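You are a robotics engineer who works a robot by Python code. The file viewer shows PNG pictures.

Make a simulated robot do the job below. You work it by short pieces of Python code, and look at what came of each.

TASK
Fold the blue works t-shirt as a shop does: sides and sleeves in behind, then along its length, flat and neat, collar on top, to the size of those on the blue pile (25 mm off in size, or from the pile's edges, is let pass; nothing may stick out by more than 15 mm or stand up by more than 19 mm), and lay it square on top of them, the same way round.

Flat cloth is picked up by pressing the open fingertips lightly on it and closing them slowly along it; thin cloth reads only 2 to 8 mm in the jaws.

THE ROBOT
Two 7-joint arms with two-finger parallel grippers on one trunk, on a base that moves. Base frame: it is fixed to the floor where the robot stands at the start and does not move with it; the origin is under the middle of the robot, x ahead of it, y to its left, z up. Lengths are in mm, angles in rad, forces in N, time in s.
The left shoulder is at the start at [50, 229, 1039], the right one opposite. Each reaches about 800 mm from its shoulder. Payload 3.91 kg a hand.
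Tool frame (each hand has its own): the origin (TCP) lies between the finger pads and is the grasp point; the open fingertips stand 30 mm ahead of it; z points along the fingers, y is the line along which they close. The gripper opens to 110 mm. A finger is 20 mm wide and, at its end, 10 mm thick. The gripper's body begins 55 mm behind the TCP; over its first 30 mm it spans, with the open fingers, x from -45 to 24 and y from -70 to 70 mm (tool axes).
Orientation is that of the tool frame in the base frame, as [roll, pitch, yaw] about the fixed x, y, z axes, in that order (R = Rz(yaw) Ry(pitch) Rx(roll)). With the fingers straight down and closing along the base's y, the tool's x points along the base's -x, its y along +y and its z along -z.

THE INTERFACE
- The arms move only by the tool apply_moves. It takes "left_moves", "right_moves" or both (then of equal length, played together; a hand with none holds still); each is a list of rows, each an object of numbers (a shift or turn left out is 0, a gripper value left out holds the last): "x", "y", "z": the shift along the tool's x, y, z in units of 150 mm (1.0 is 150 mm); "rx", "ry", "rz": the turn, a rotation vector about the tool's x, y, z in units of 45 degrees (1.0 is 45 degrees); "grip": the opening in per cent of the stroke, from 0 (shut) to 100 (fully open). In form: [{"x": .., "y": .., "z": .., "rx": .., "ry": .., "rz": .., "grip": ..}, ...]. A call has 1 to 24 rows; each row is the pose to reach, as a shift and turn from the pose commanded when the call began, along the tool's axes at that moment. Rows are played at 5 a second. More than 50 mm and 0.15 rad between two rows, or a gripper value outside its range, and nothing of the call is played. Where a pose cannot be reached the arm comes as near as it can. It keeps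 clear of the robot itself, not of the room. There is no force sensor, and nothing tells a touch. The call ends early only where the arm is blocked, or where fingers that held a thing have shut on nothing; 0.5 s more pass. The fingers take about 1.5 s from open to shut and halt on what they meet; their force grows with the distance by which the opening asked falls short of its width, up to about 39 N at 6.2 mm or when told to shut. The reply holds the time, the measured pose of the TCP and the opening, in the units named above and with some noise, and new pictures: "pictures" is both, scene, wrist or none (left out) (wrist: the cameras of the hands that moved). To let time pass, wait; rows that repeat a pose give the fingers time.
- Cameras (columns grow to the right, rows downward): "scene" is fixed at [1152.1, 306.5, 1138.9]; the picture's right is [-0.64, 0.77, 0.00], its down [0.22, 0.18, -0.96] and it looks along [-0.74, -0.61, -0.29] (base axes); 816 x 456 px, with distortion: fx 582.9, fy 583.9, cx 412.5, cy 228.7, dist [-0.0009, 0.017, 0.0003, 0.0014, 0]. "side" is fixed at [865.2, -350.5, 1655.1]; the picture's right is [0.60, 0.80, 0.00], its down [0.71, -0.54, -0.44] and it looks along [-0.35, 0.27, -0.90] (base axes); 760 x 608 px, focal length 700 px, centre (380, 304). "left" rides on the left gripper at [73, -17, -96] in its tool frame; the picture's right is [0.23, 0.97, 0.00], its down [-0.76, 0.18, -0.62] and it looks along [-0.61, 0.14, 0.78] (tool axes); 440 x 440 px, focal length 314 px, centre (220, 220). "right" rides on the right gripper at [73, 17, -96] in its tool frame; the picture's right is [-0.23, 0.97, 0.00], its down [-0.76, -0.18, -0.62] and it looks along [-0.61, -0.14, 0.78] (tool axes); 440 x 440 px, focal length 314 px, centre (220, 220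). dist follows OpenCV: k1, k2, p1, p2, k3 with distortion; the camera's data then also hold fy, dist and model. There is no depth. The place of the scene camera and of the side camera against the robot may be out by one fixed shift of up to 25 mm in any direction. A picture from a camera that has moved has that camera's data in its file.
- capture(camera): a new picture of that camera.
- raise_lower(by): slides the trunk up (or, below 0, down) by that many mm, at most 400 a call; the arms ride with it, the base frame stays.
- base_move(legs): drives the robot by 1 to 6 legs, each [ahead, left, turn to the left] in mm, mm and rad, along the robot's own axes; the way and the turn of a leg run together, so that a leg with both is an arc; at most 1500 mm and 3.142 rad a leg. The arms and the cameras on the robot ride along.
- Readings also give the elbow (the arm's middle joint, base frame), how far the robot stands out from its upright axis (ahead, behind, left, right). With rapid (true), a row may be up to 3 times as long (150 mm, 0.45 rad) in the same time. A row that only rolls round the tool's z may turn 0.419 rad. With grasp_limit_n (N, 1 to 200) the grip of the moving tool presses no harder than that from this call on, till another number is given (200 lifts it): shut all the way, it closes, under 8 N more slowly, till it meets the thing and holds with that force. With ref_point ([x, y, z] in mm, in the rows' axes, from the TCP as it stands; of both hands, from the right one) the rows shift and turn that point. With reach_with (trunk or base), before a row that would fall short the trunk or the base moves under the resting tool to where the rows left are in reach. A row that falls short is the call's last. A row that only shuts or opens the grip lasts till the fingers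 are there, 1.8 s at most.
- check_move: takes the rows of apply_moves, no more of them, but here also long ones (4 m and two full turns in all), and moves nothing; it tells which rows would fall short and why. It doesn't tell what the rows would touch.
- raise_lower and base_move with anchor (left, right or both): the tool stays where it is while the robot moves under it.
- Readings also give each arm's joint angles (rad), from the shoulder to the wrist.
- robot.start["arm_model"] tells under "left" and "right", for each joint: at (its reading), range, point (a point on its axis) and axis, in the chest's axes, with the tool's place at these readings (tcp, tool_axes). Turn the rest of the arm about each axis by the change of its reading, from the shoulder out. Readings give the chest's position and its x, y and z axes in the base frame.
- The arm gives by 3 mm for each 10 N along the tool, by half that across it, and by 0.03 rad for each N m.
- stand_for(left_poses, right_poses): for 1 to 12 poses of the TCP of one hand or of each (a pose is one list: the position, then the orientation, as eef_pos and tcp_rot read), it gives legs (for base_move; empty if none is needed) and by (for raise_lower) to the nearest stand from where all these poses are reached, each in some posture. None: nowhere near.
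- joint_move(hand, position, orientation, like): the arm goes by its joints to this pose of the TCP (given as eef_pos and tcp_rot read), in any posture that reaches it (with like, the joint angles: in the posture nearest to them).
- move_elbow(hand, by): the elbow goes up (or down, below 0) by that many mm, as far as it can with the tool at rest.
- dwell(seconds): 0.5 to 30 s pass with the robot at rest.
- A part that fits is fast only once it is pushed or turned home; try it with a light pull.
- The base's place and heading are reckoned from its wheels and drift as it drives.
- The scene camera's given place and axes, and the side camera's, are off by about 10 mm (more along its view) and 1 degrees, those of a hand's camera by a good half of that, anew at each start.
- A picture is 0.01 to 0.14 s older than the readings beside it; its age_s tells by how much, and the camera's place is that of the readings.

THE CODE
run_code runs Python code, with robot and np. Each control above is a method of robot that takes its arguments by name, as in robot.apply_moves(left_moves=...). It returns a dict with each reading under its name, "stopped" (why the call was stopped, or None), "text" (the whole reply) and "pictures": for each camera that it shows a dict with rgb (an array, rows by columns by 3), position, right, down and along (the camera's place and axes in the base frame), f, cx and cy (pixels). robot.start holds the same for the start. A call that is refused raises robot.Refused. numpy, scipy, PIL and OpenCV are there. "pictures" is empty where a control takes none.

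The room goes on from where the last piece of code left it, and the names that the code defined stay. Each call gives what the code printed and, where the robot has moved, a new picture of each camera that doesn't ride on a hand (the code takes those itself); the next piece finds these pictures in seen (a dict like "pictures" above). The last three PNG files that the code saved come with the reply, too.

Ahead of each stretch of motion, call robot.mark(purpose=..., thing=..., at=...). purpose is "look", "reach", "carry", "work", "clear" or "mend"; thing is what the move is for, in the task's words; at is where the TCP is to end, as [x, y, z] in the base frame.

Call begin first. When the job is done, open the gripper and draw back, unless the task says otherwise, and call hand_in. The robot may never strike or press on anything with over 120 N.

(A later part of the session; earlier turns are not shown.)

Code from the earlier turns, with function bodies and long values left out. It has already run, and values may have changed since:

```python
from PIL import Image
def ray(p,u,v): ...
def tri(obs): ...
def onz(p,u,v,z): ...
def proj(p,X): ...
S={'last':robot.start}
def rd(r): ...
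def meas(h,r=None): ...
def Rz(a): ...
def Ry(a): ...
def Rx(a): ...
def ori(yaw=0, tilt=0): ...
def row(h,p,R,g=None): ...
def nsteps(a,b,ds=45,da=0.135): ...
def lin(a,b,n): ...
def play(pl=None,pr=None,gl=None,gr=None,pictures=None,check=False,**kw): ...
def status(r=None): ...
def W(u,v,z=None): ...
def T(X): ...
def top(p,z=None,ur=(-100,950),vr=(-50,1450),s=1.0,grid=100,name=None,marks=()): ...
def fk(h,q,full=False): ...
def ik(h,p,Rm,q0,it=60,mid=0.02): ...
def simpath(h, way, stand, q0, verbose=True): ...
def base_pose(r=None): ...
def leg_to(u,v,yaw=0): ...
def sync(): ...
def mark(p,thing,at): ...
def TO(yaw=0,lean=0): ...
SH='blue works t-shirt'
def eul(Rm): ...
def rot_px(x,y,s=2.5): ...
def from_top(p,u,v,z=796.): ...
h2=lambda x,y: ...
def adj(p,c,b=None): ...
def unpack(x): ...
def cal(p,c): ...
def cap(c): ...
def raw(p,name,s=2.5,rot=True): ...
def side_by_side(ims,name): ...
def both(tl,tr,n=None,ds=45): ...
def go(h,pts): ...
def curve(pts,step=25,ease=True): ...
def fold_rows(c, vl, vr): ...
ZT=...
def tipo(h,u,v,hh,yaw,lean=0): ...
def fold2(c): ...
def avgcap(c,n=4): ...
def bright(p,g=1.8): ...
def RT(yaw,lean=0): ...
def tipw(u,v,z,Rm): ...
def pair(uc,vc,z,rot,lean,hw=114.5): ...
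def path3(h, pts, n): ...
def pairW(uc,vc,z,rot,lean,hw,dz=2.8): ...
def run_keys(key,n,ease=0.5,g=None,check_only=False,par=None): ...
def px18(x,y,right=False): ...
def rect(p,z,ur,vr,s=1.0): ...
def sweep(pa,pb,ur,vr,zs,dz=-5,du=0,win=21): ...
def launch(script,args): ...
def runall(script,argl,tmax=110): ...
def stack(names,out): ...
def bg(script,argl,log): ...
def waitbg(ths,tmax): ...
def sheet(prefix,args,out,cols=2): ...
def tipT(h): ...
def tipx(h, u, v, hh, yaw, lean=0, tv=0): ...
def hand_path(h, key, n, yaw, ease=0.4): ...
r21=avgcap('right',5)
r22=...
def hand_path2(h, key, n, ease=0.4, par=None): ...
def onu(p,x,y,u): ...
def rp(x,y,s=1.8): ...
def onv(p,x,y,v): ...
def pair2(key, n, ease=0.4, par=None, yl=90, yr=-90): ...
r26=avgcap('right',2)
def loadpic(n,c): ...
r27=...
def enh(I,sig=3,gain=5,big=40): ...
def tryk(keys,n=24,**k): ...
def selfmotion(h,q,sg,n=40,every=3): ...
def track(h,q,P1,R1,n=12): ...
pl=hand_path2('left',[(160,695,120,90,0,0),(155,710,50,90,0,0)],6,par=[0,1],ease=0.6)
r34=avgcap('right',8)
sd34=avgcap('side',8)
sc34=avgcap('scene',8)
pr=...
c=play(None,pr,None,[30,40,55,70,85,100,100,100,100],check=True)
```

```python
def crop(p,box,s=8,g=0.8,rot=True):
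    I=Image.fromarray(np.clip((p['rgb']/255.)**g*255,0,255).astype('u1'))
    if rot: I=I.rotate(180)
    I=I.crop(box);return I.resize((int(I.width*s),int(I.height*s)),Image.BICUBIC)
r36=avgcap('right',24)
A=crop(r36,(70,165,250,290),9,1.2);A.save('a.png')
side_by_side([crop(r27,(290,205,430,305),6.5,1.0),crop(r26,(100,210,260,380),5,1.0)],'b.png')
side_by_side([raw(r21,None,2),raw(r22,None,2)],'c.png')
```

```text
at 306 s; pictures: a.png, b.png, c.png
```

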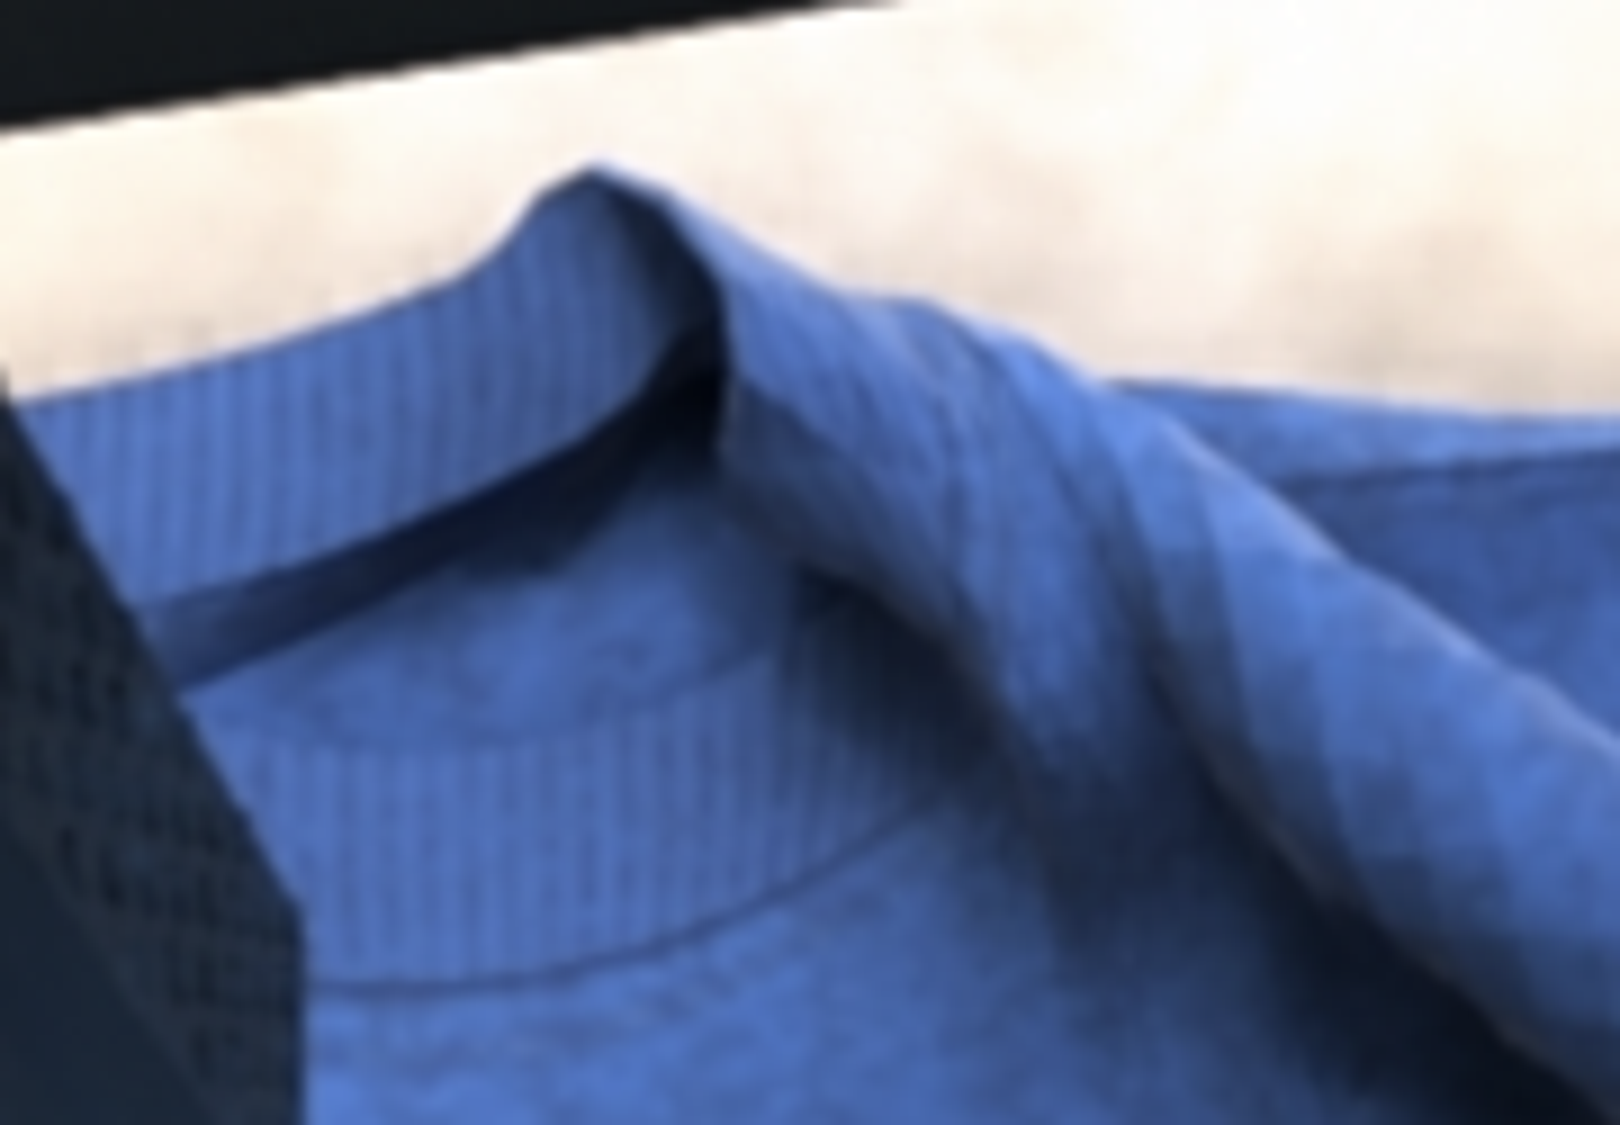

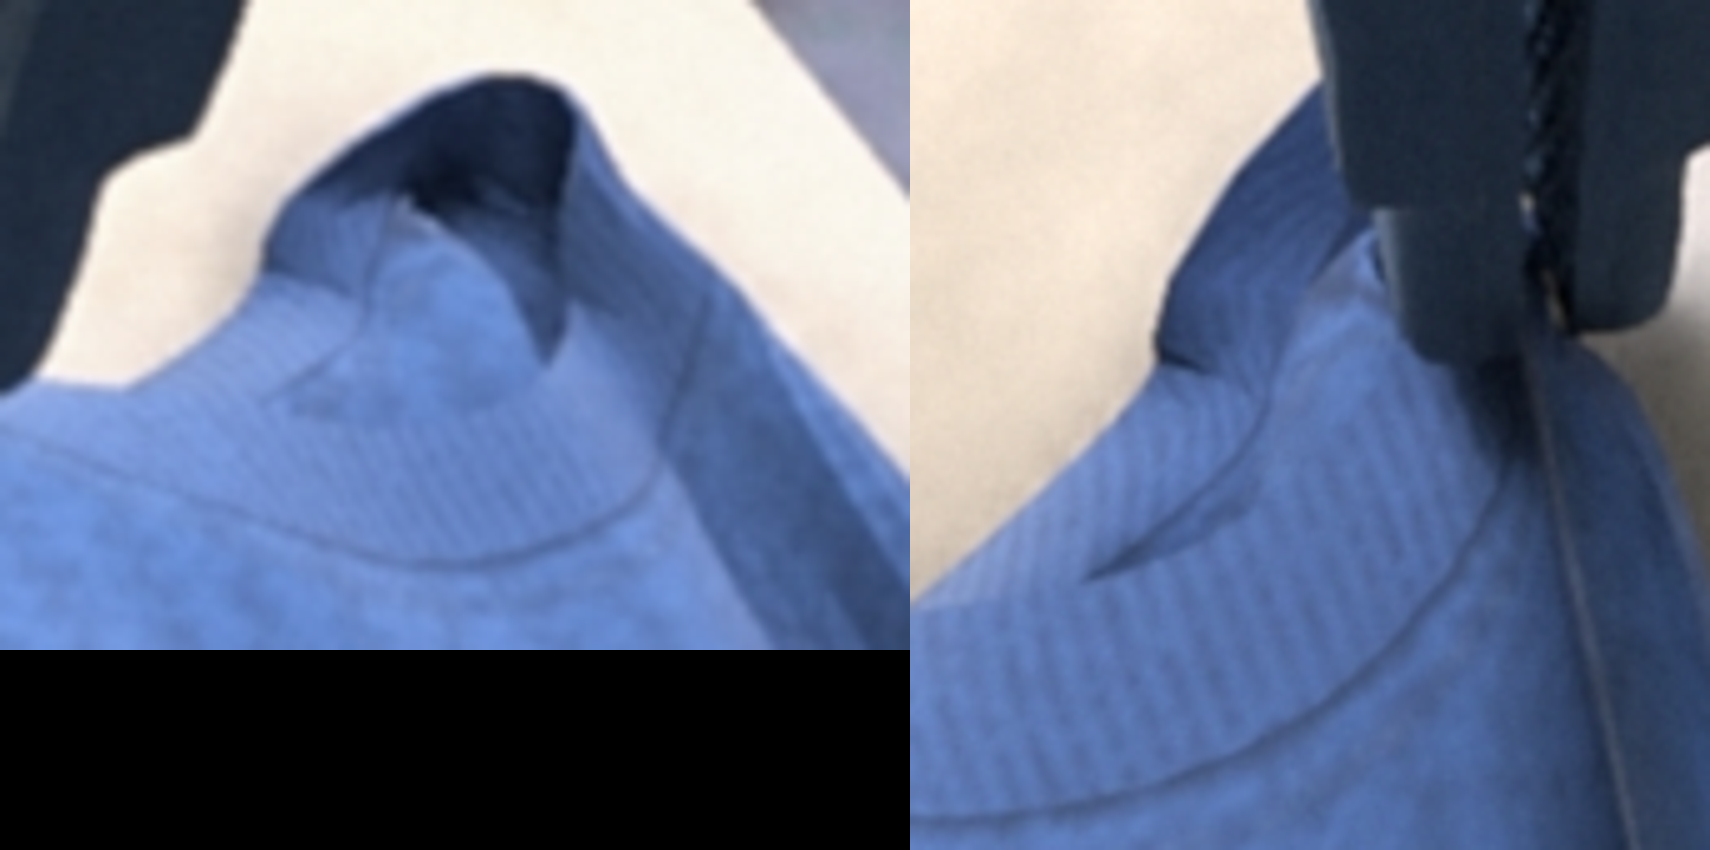

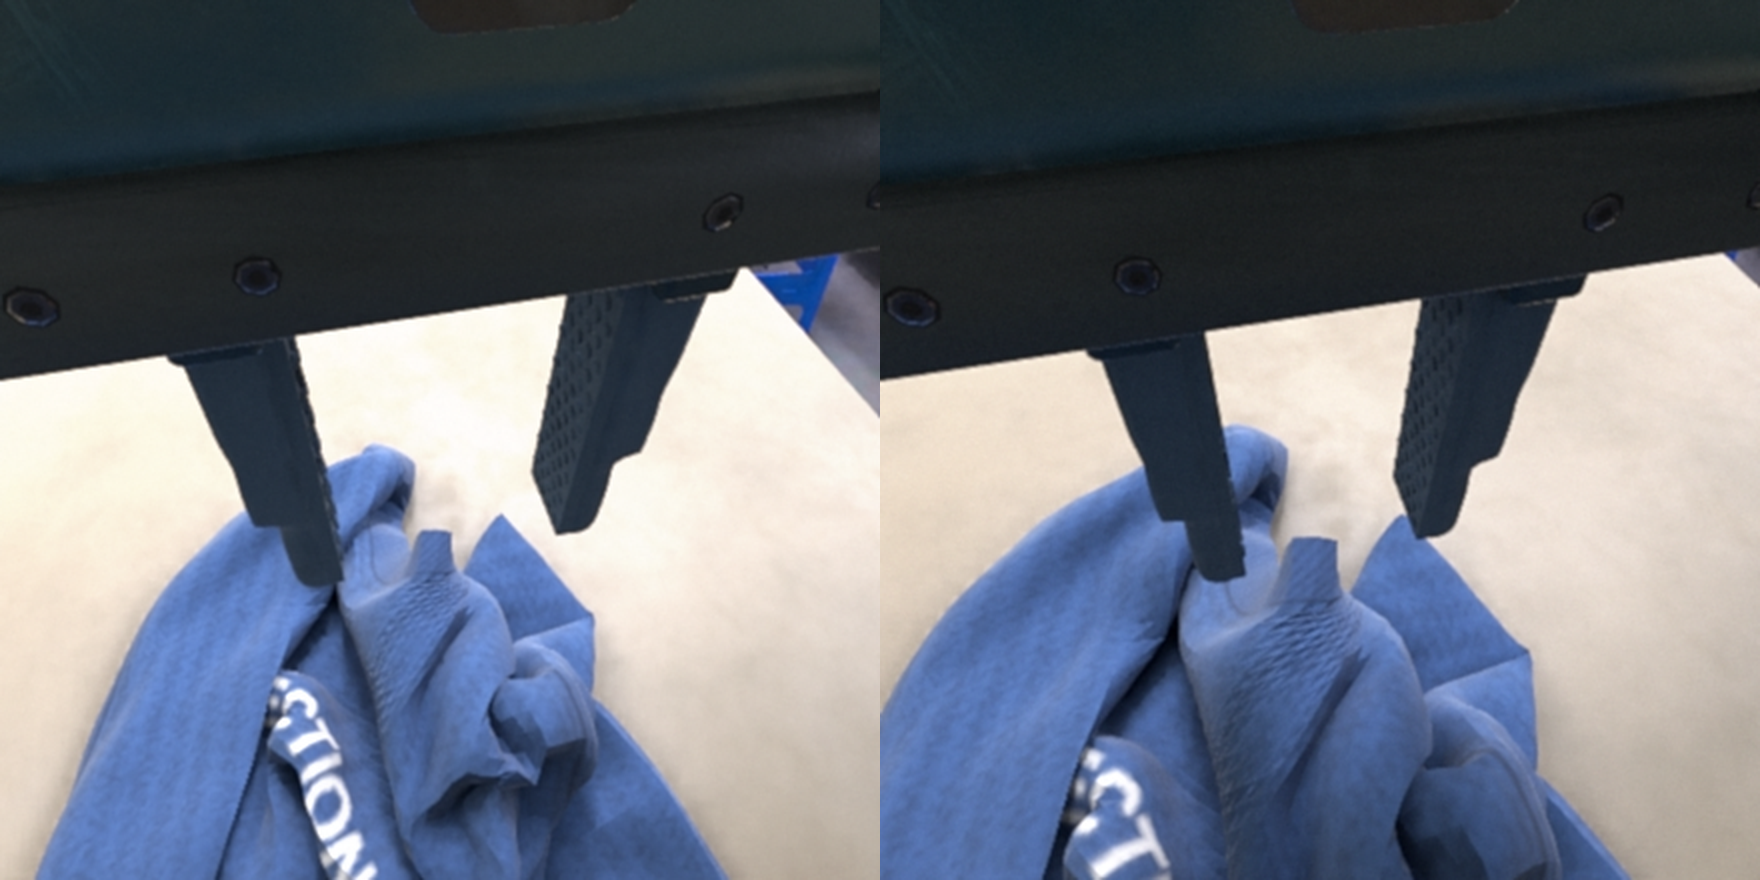

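```python
pr=hand_path2('right',[(150,150,105,-90,0,30),(240,140,110,-90,3,20),(310,128,95,-90,6,12),(325,122,80,-90,6,10)],8,par=[0,1,2,2.5],ease=0.6)
pr+= [pr[-1]]*10
pl=hand_path2('left',[(155,710,50,90,0,0),(140,600,100,90,0,-5),(110,400,120,90,0,-15),(75,220,90,90,0,-23),(62,142,45,90,0,-25)],18,par=[0,0.7,1.7,2.7,3.3],ease=0.5)
gr=[90,75,60,50]+[45]*14;gl=[44,40,35,30]+[25]*14
c=play(pl,pr,gl,gr,check=True);print(c)
```

```text
left hand would fall short: row 15, 16, 17, 18 (row 15: joint 2 at its end (1 is at the shoulder); short by 8.0 mm and 0.0 rad; no clear posture reaches the last pose from here; it does with the base 0.0 mm ahead and -100.0 to the left; it does with the tool turned by [-0.489, 0.175, 0.0] rad about the base axes; with reach_with the robot looks for a place from which the rows are in reach)
at 306 s; pictures: scene, side
```

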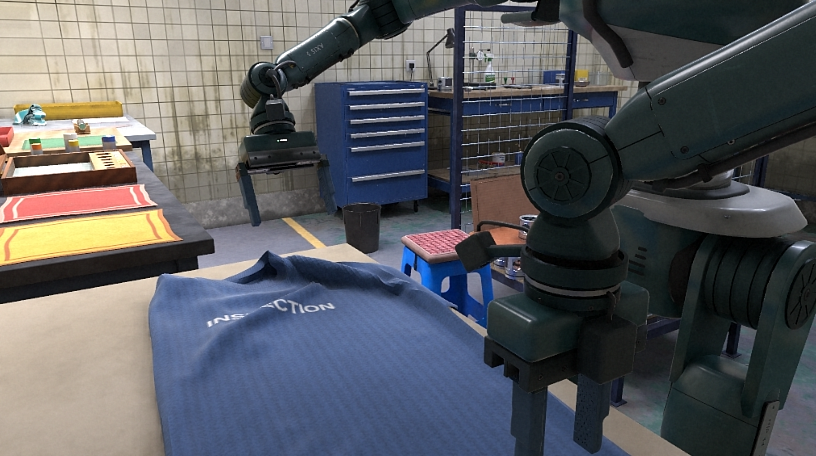

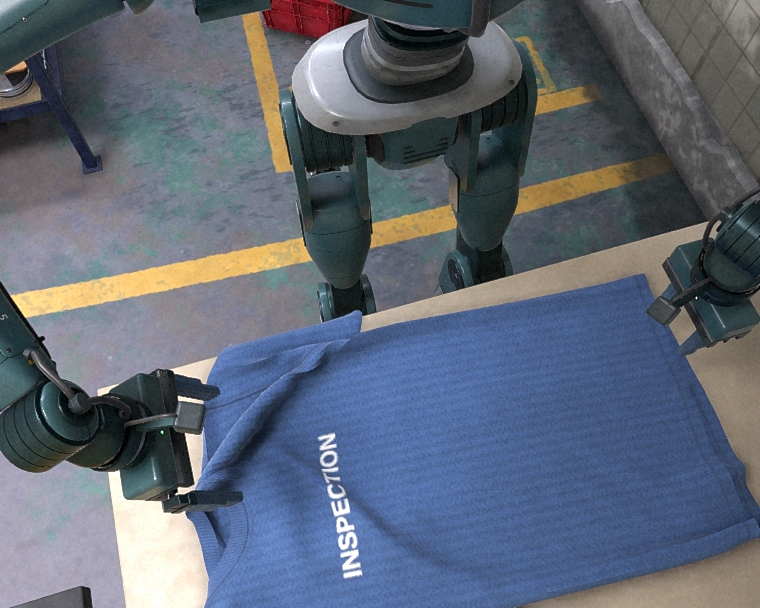

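```python
mark('mend','snagged collar of the '+SH,tipx('left',62,142,45,90,0,-20)[0])
r=rd(robot.base_move(legs=[leg_to(-241.6,343,0)],anchor='right'));print(r['stopped']);sync();status()
print(tipT('left'),tipT('right'),T(np.r_[base_pose()[:2],0]))
a=tipT('left')
pr=hand_path2('right',[(150,150,105,-90,0,30),(240,140,110,-90,3,20),(310,128,95,-90,6,12),(325,122,80,-90,6,10)],8,par=[0,1,2,2.5],ease=0.6)
pr+= [pr[-1]]*6
pl=hand_path2('left',[(a[0],a[1],50,90,0,0),(135,470,95,90,0,-5),(105,330,105,90,0,-12),(75,200,85,90,0,-18),(62,142,45,90,0,-20)],14,par=[0,0.7,1.7,2.7,3.3],ease=0.5)
gr=[90,75,60,50]+[45]*10;gl=[44,40,35,30]+[25]*10
c=play(pl,pr,gl,gr,check=True);print(c)
```

```text
None
left [735.6   8.5 886.4] err [0. 0. 0.] ang 0.0 grip 48.8 q [1.395, 0.834, -2.018, 1.861, -1.887, 1.061, -0.431] elb [694.1, 264.9, 1228.1]
right [ 585.9 -389.1  931.9] err [0. 0. 0.] ang 0.0 grip 110.0 q [1.019, 1.101, -1.485, 1.885, -1.506, 0.916, -0.949] elb [292.9, -592.0, 1194.1]
t 309.9 base [289.4, -60.9, -0.35] chest [289.7, -62.6, 1275.2]
[153.  555.3 856.4] [148.2 145.4 905.9] [-242.7  337.5    0. ]
every row is in reach
at 310 s; pictures: scene, side
```

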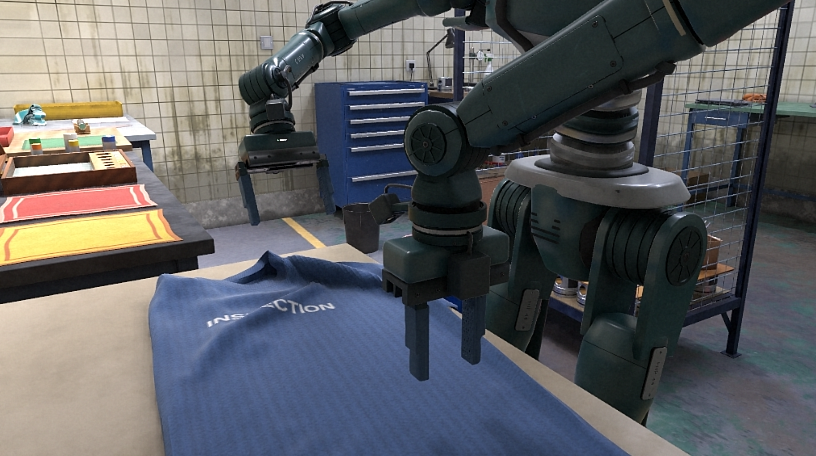

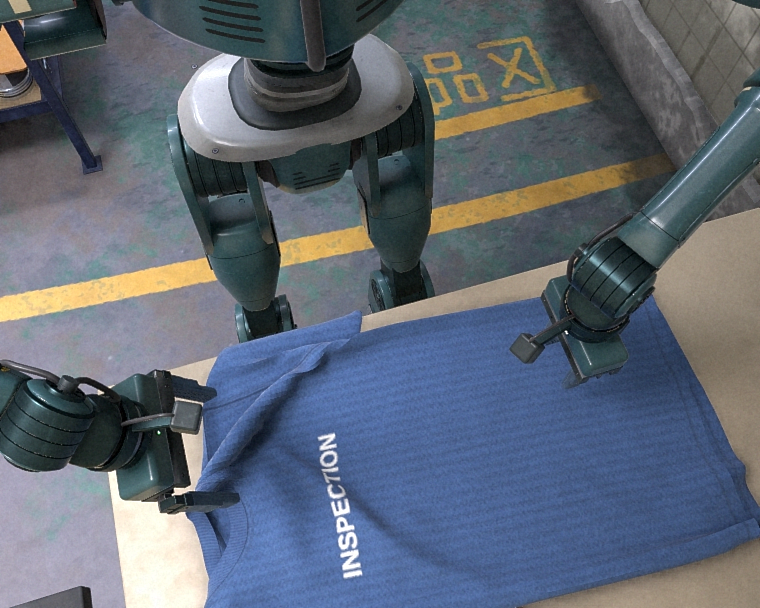

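```python
r=play(pl,pr,gl,gr);status()
l37=avgcap('left',6);r37=avgcap('right',6)
side_by_side([top(l37,z=ZT+4,ur=(-30,420),vr=(20,300),s=2.4,grid=50),top(r37,z=ZT+10,ur=(-30,420),vr=(20,300),s=2.4,grid=50)],'b.png')
side_by_side([raw(l37,None,2.1),raw(r37,None,2.1)],'c.png')
```

```text
left [ 512.5 -339.5  878.6] err [ 0.2 -0.4 -0.6] ang 0.005 grip 27.3 q [1.127, -0.131, -1.852, 1.449, -2.042, 0.976, 0.15] elb [652.0, -14.1, 1139.1]
right [ 744.3 -461.   910.1] err [-0.1  0.4  0. ] ang 0.005 grip 49.5 q [1.19, 0.632, -1.51, 1.203, -1.703, 1.121, -1.03] elb [428.9, -535.1, 1178.9]
t 313.2 base [289.4, -60.9, -0.35] chest [290.1, -62.3, 1275.2]
at 313 s; pictures: scene, side, b.png, c.png
```

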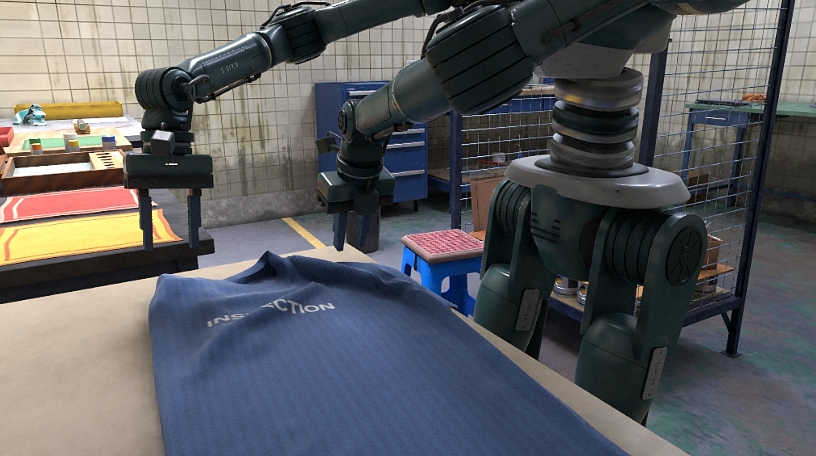

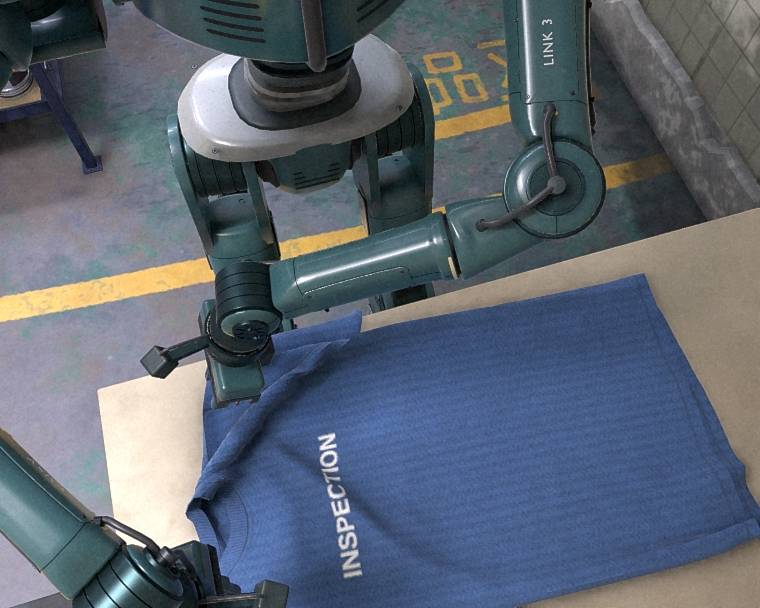

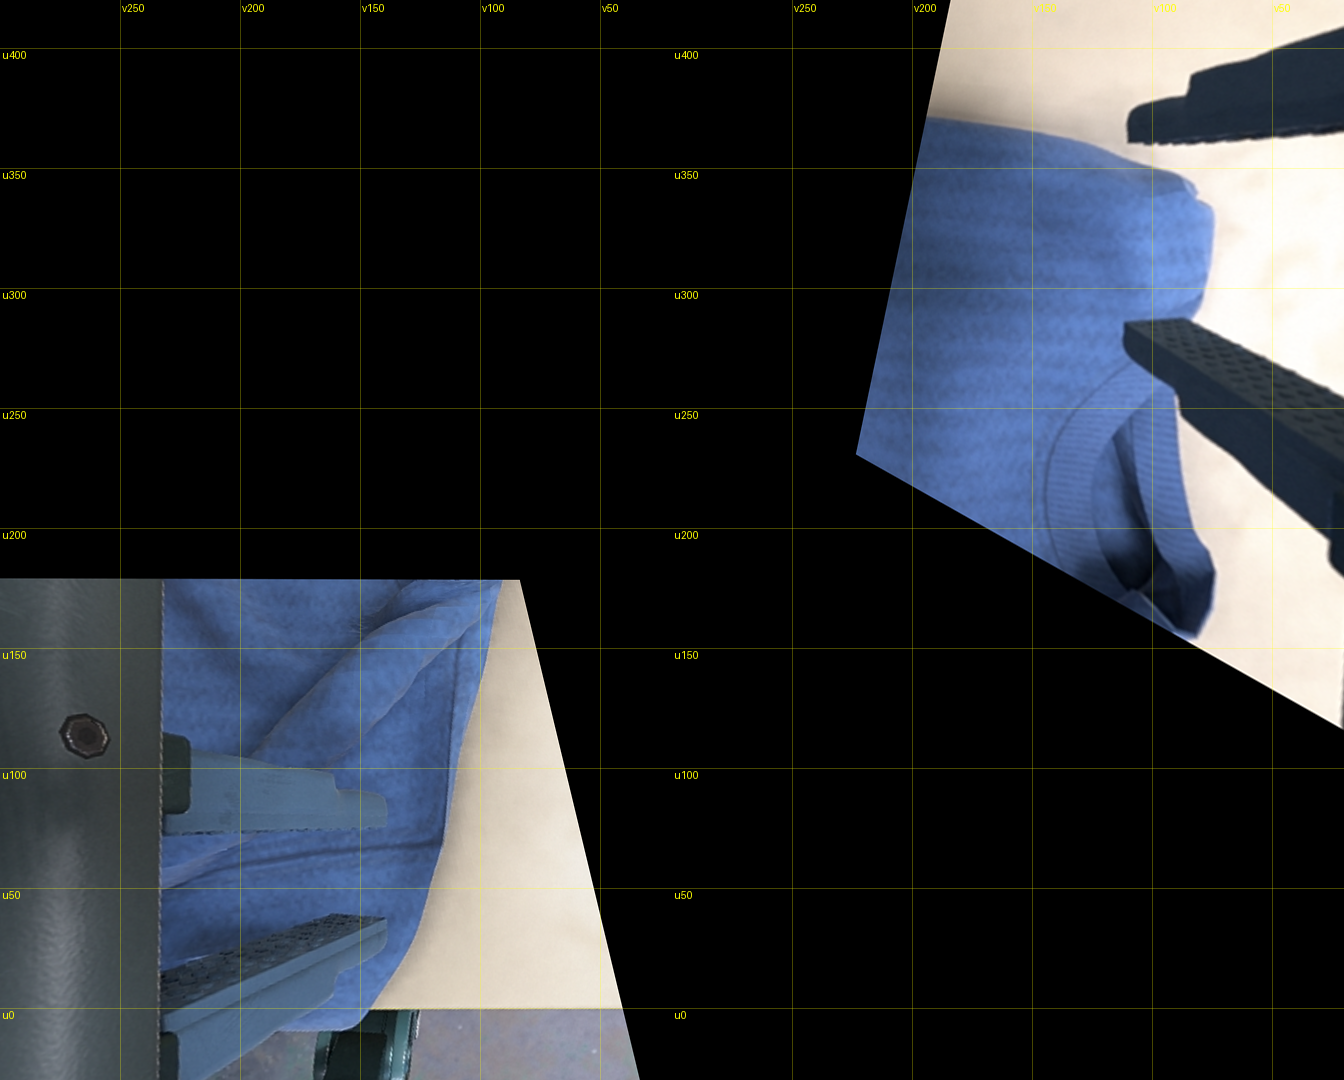

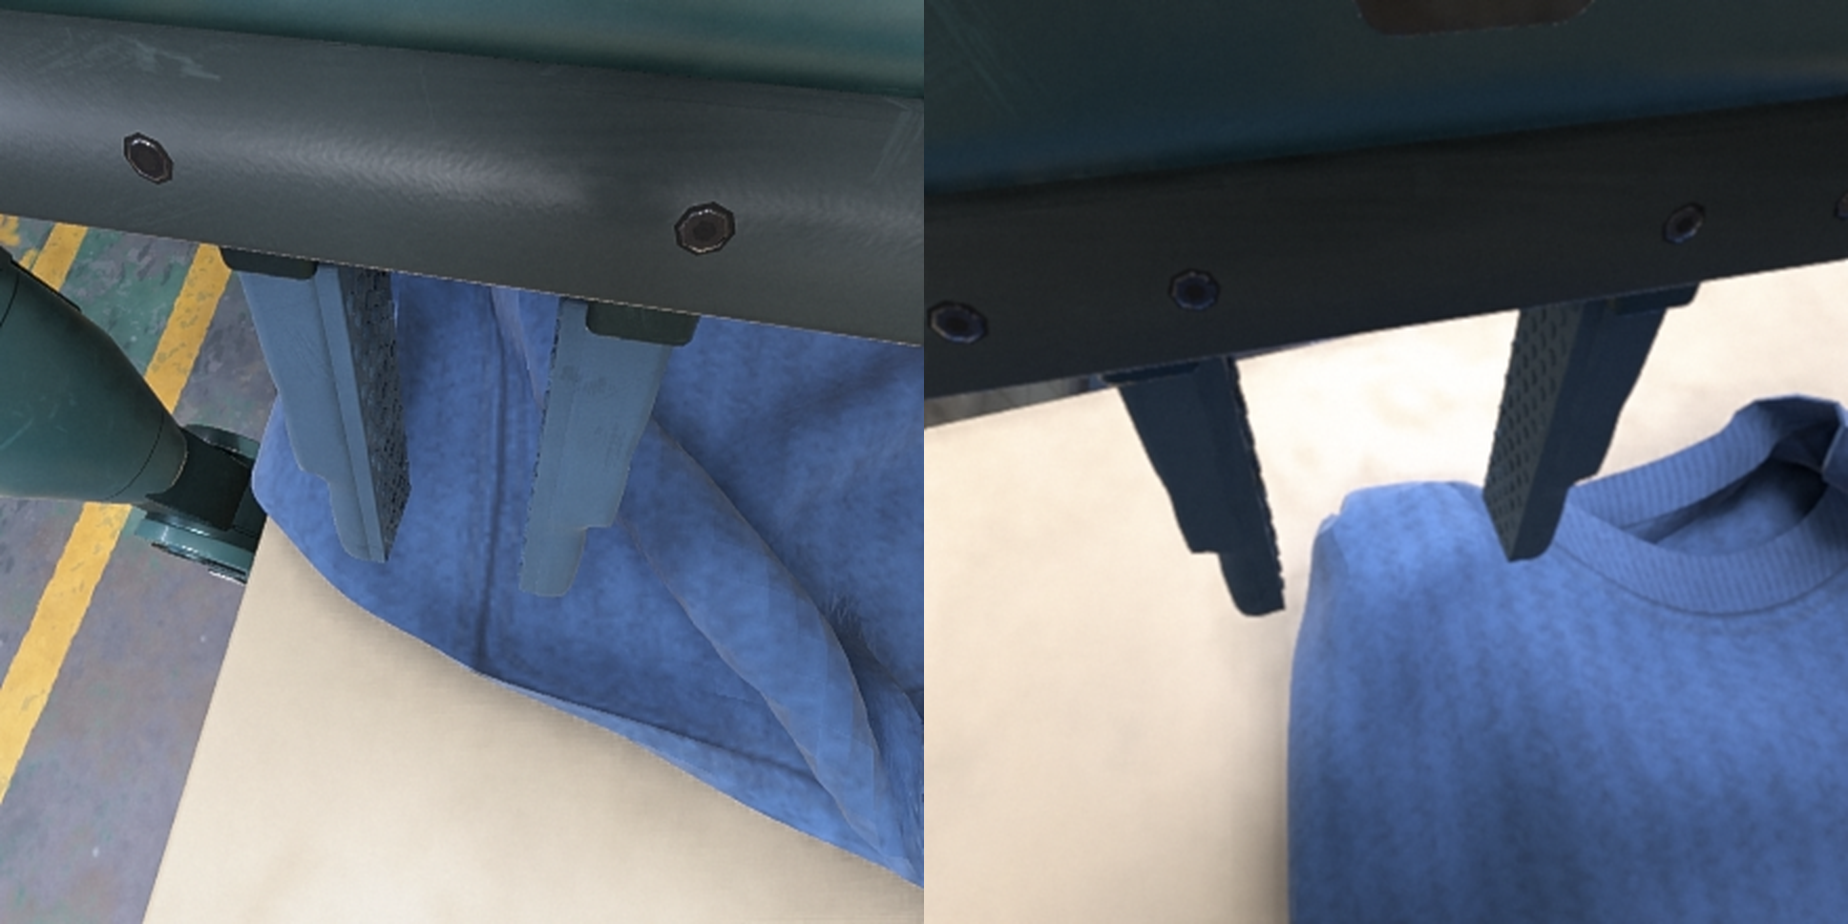

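```python
pr=hand_path2('right',[(325,122,80,-90,6,10),(340,108,36,-90,4,3),(343,104,12,-90,3,0),(343,104,-1,-90,3,0)],5,par=[0,1,2,3],ease=0.2)
gr=[45]*5
for g in [38,32,26,20,14,0,0,0]:
    s=(49-max(g*1.1,6))/2
    pr.append(tipo('right',343-s,104,-1,-90,3));gr.append(g)
pl=hand_path2('left',[(62,142,45,90,0,-20),(62,140,12,90,0,-18),(62,140,-3,90,0,-18)],5,par=[0,1,2],ease=0.2);pl+=[pl[-1]]*8
c=play(pl,pr,25,gr,check=True);print(c)
if 'fall short' not in c:
    mark('mend','snagged collar of the '+SH,pr[-1][0])
    r=play(pl,pr,25,gr);status()
    l38=avgcap('left',3);r38=avgcap('right',3)
    side_by_side([raw(l38,None,2.1),raw(r38,None,2.1)],'c.png')
```

```text
every row is in reach
left [ 510.9 -342.1  836.5] err [-0.4 -0.2  5. ] ang 0.004 grip 27.3 q [1.052, -0.182, -1.901, 1.306, -2.058, 0.932, 0.098] elb [633.1, -23.9, 1119.9]
right [ 740.1 -472.   833.7] err [1.9 0.7 4. ] ang 0.012 grip 6.6 q [1.119, 0.463, -1.602, 0.935, -1.805, 1.094, -1.031] elb [458.2, -495.9, 1150.1]
t 315.9 base [289.4, -60.9, -0.35] chest [289.5, -61.1, 1275.2]
at 316 s; pictures: scene, side, c.png
```

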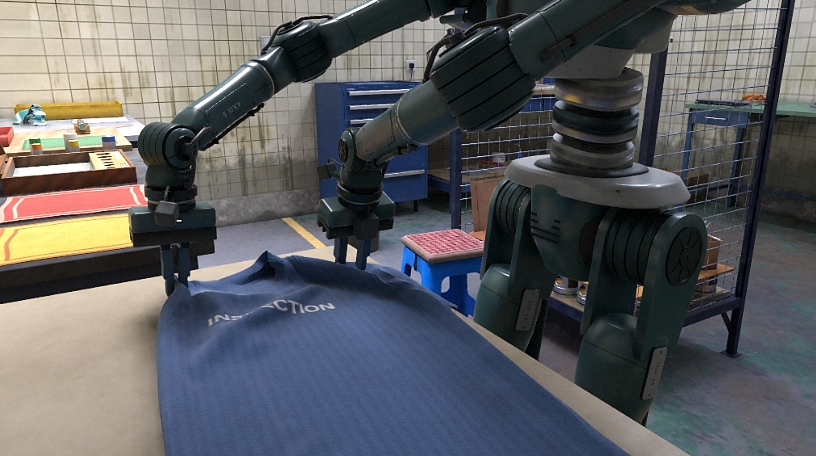

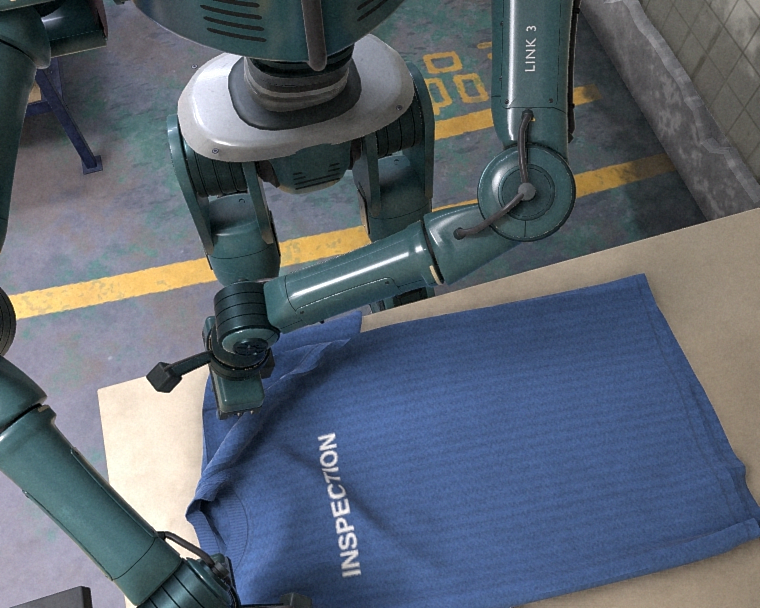

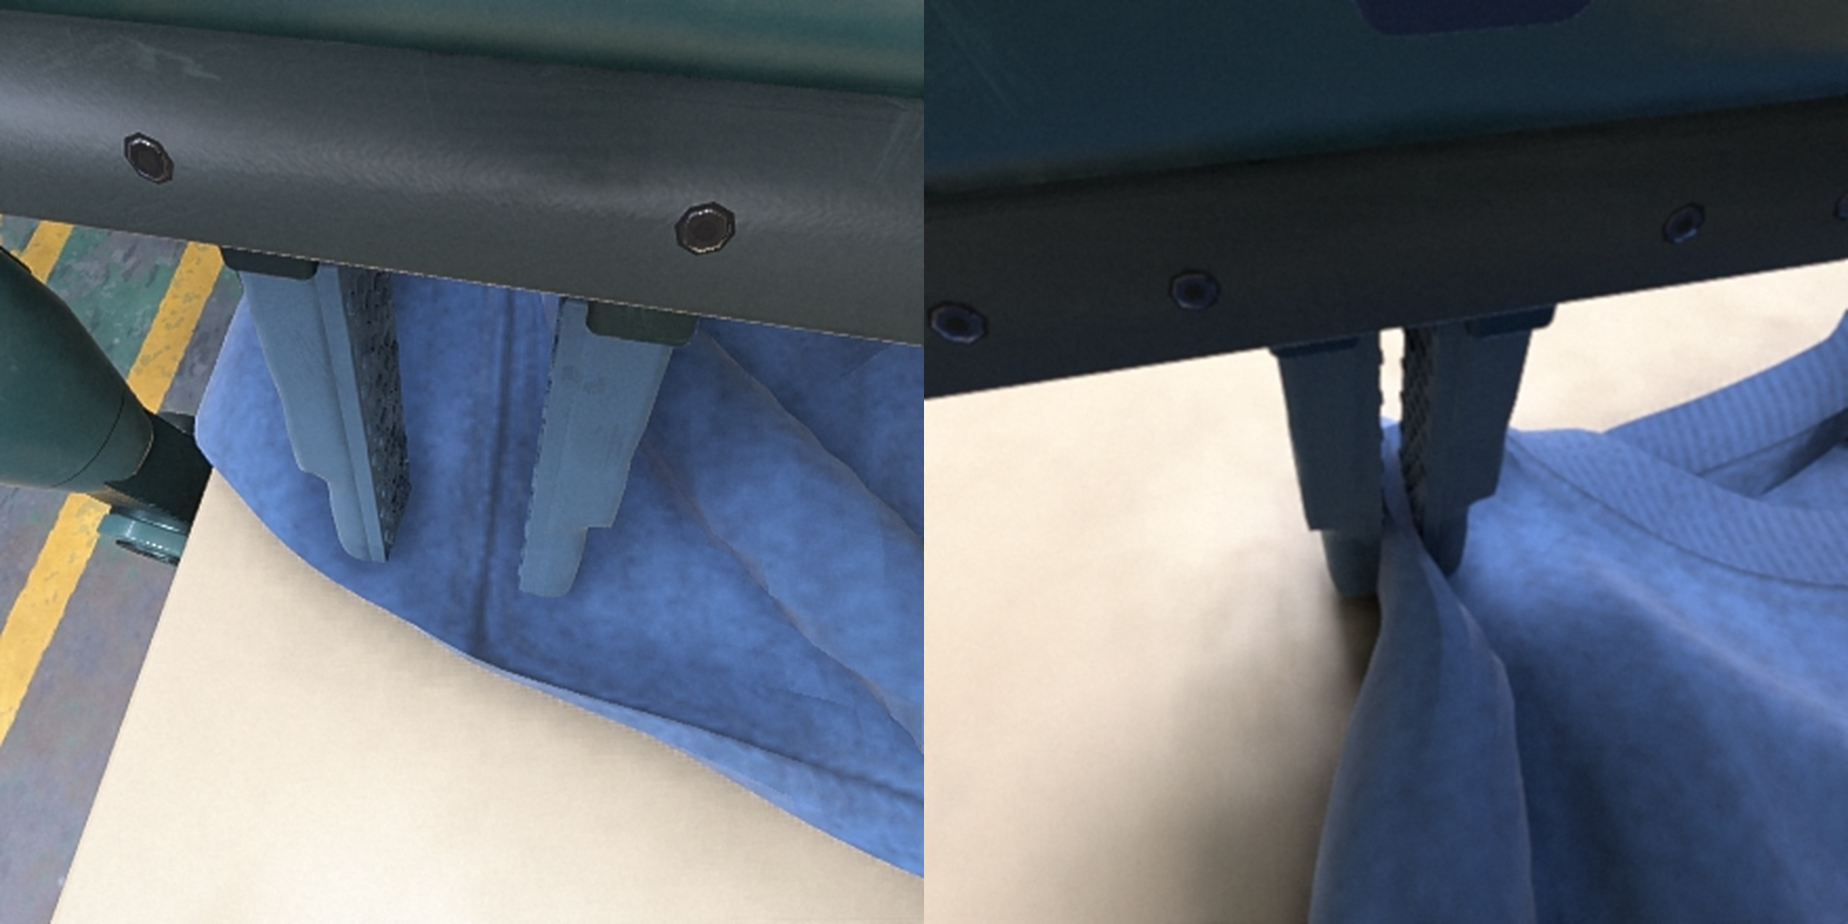

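```python
def collarpics(tag):
    sd=avgcap('side',5);sc=avgcap('scene',5);l=avgcap('left',2);r_=avgcap('right',2);S[tag]=(sd,sc,l,r_)
    side_by_side([Image.fromarray(sd['rgb'][390:608,160:360]).resize((900,981),Image.LANCZOS),Image.fromarray(np.clip((sc['rgb'][230:350,90:400]/255.)**0.75*255,0,255).astype('u1')).resize((1085,420),Image.LANCZOS)],'b.png')
    side_by_side([raw(l,None,1.8),raw(r_,None,1.8)],'c.png')
pr=[tipo('right',u,104,h,-90,3) for u,h in ((323,6),(331,10),(340,11),(349,11),(356,11))]
r=play(None,pr,None,0);status();collarpics('p1')
```

```text
left [ 511.3 -342.4  836.5] err [-0.  -0.5  5. ] ang 0.004 grip 27.3 q [1.054, -0.182, -1.901, 1.307, -2.059, 0.932, 0.098] elb [633.1, -23.9, 1119.9]
right [ 769.1 -483.1  842.1] err [-1.5  1.4  0.4] ang 0.004 grip 6.6 q [1.143, 0.339, -1.569, 0.682, -1.744, 1.124, -1.187] elb [485.2, -466.9, 1151.0]
t 317.2 base [289.4, -60.9, -0.35] chest [289.9, -61.3, 1275.2]
at 318 s; pictures: scene, side, b.png, c.png
```

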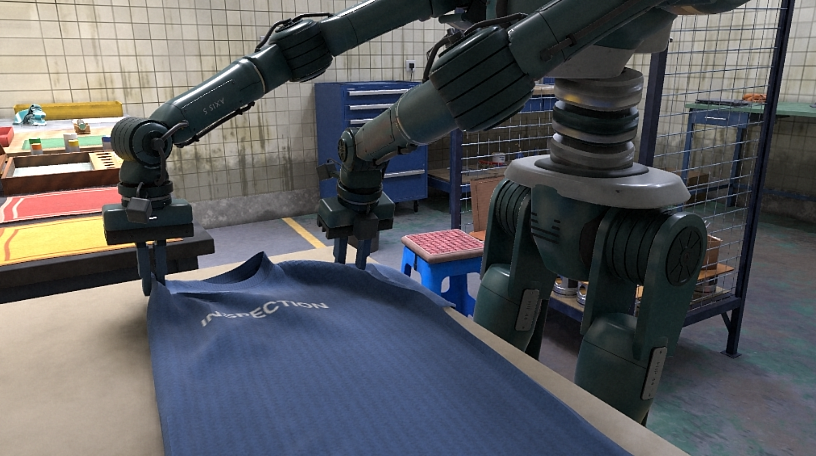

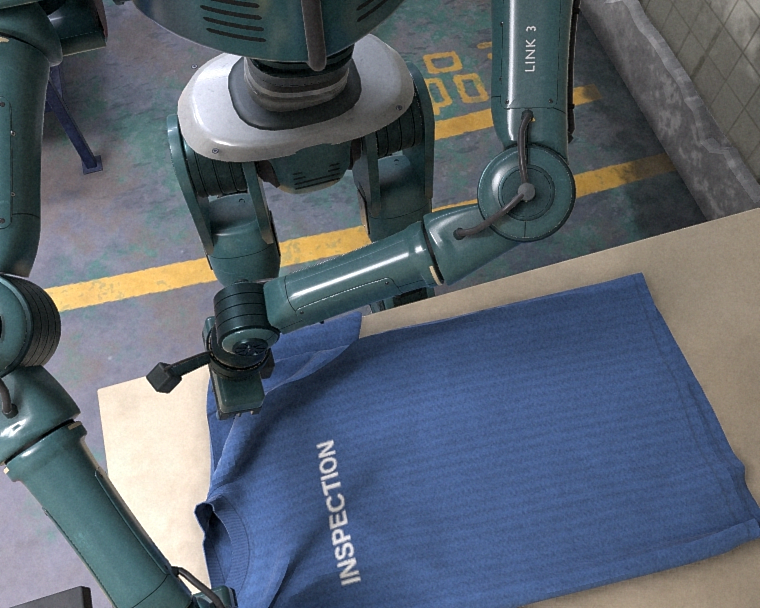

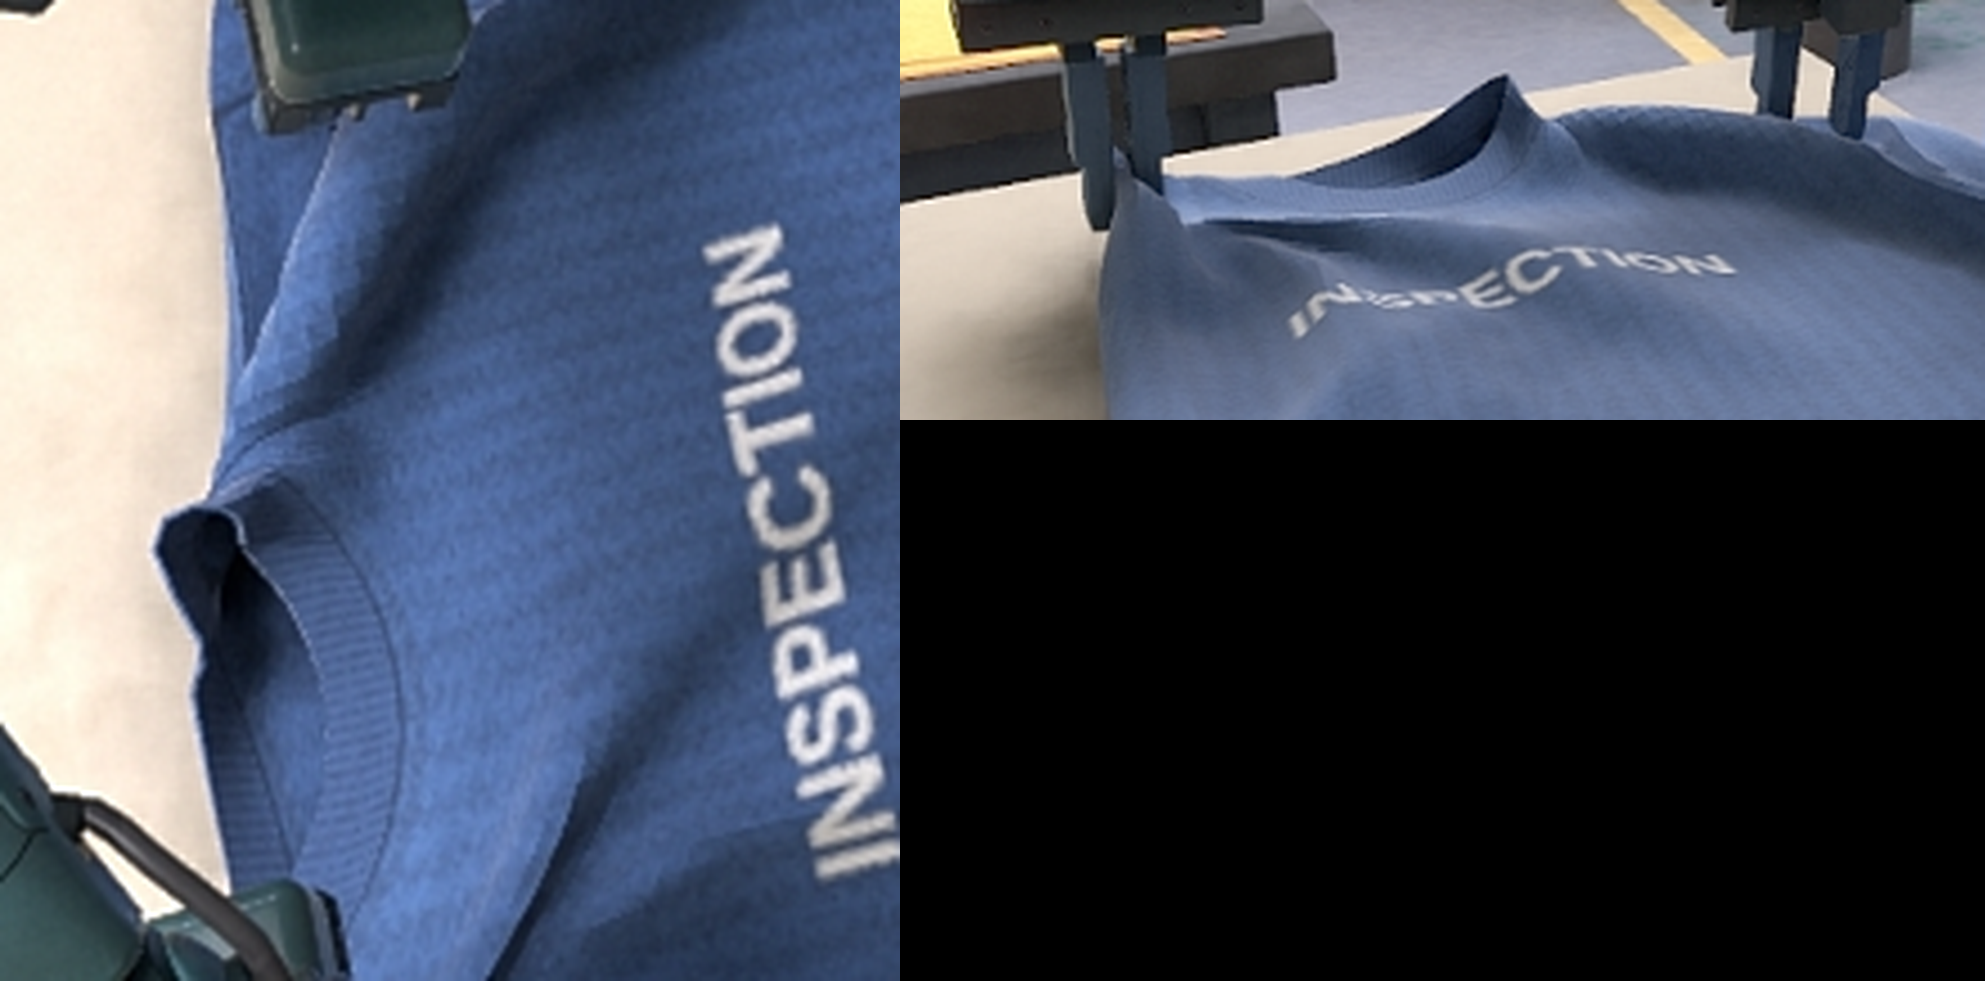

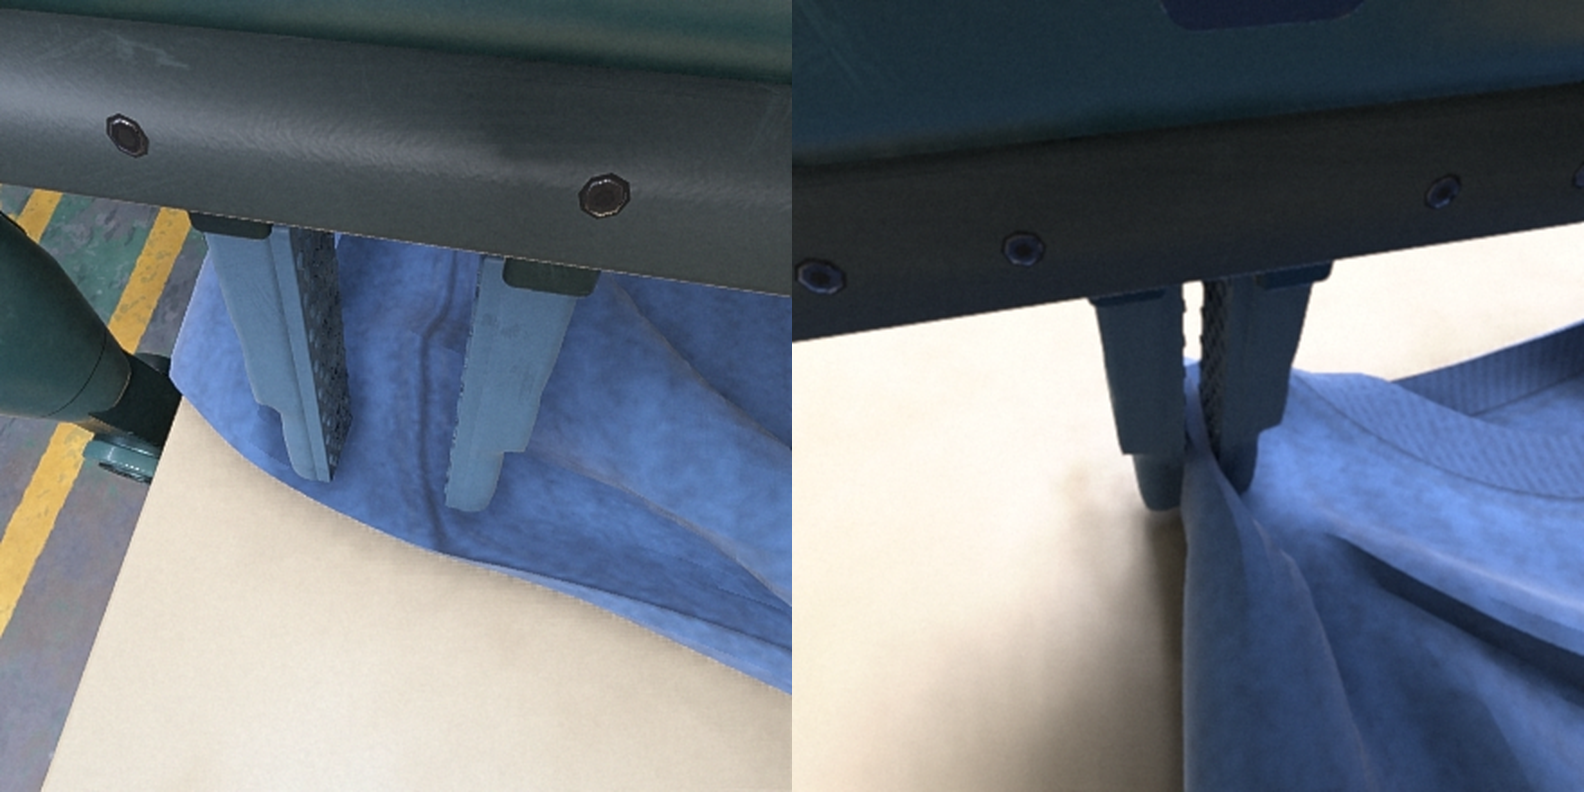

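```python
pr=[tipo('right',u,104,11,-90,l) for u,l in ((362,4),(369,5),(376,6),(381,7),(381,7))]
print(play(None,pr,None,0,check=True))
r=play(None,pr,None,0);status();collarpics('p2')
```

```text
every row is in reach
left [ 513.1 -343.5  836.7] err [ 1.8 -1.6  5.2] ang 0.007 grip 27.7 q [1.054, -0.183, -1.901, 1.302, -2.061, 0.93, 0.096] elb [633.0, -24.1, 1121.0]
right [ 790.2 -490.2  841.3] err [-2.   2.1 -0.2] ang 0.011 grip 7.0 q [1.143, 0.264, -1.552, 0.531, -1.74, 1.063, -1.269] elb [497.0, -447.0, 1148.9]
t 318.8 base [289.4, -60.9, -0.35] chest [289.6, -61.5, 1275.2]
at 321 s; pictures: scene, side, b.png, c.png
```

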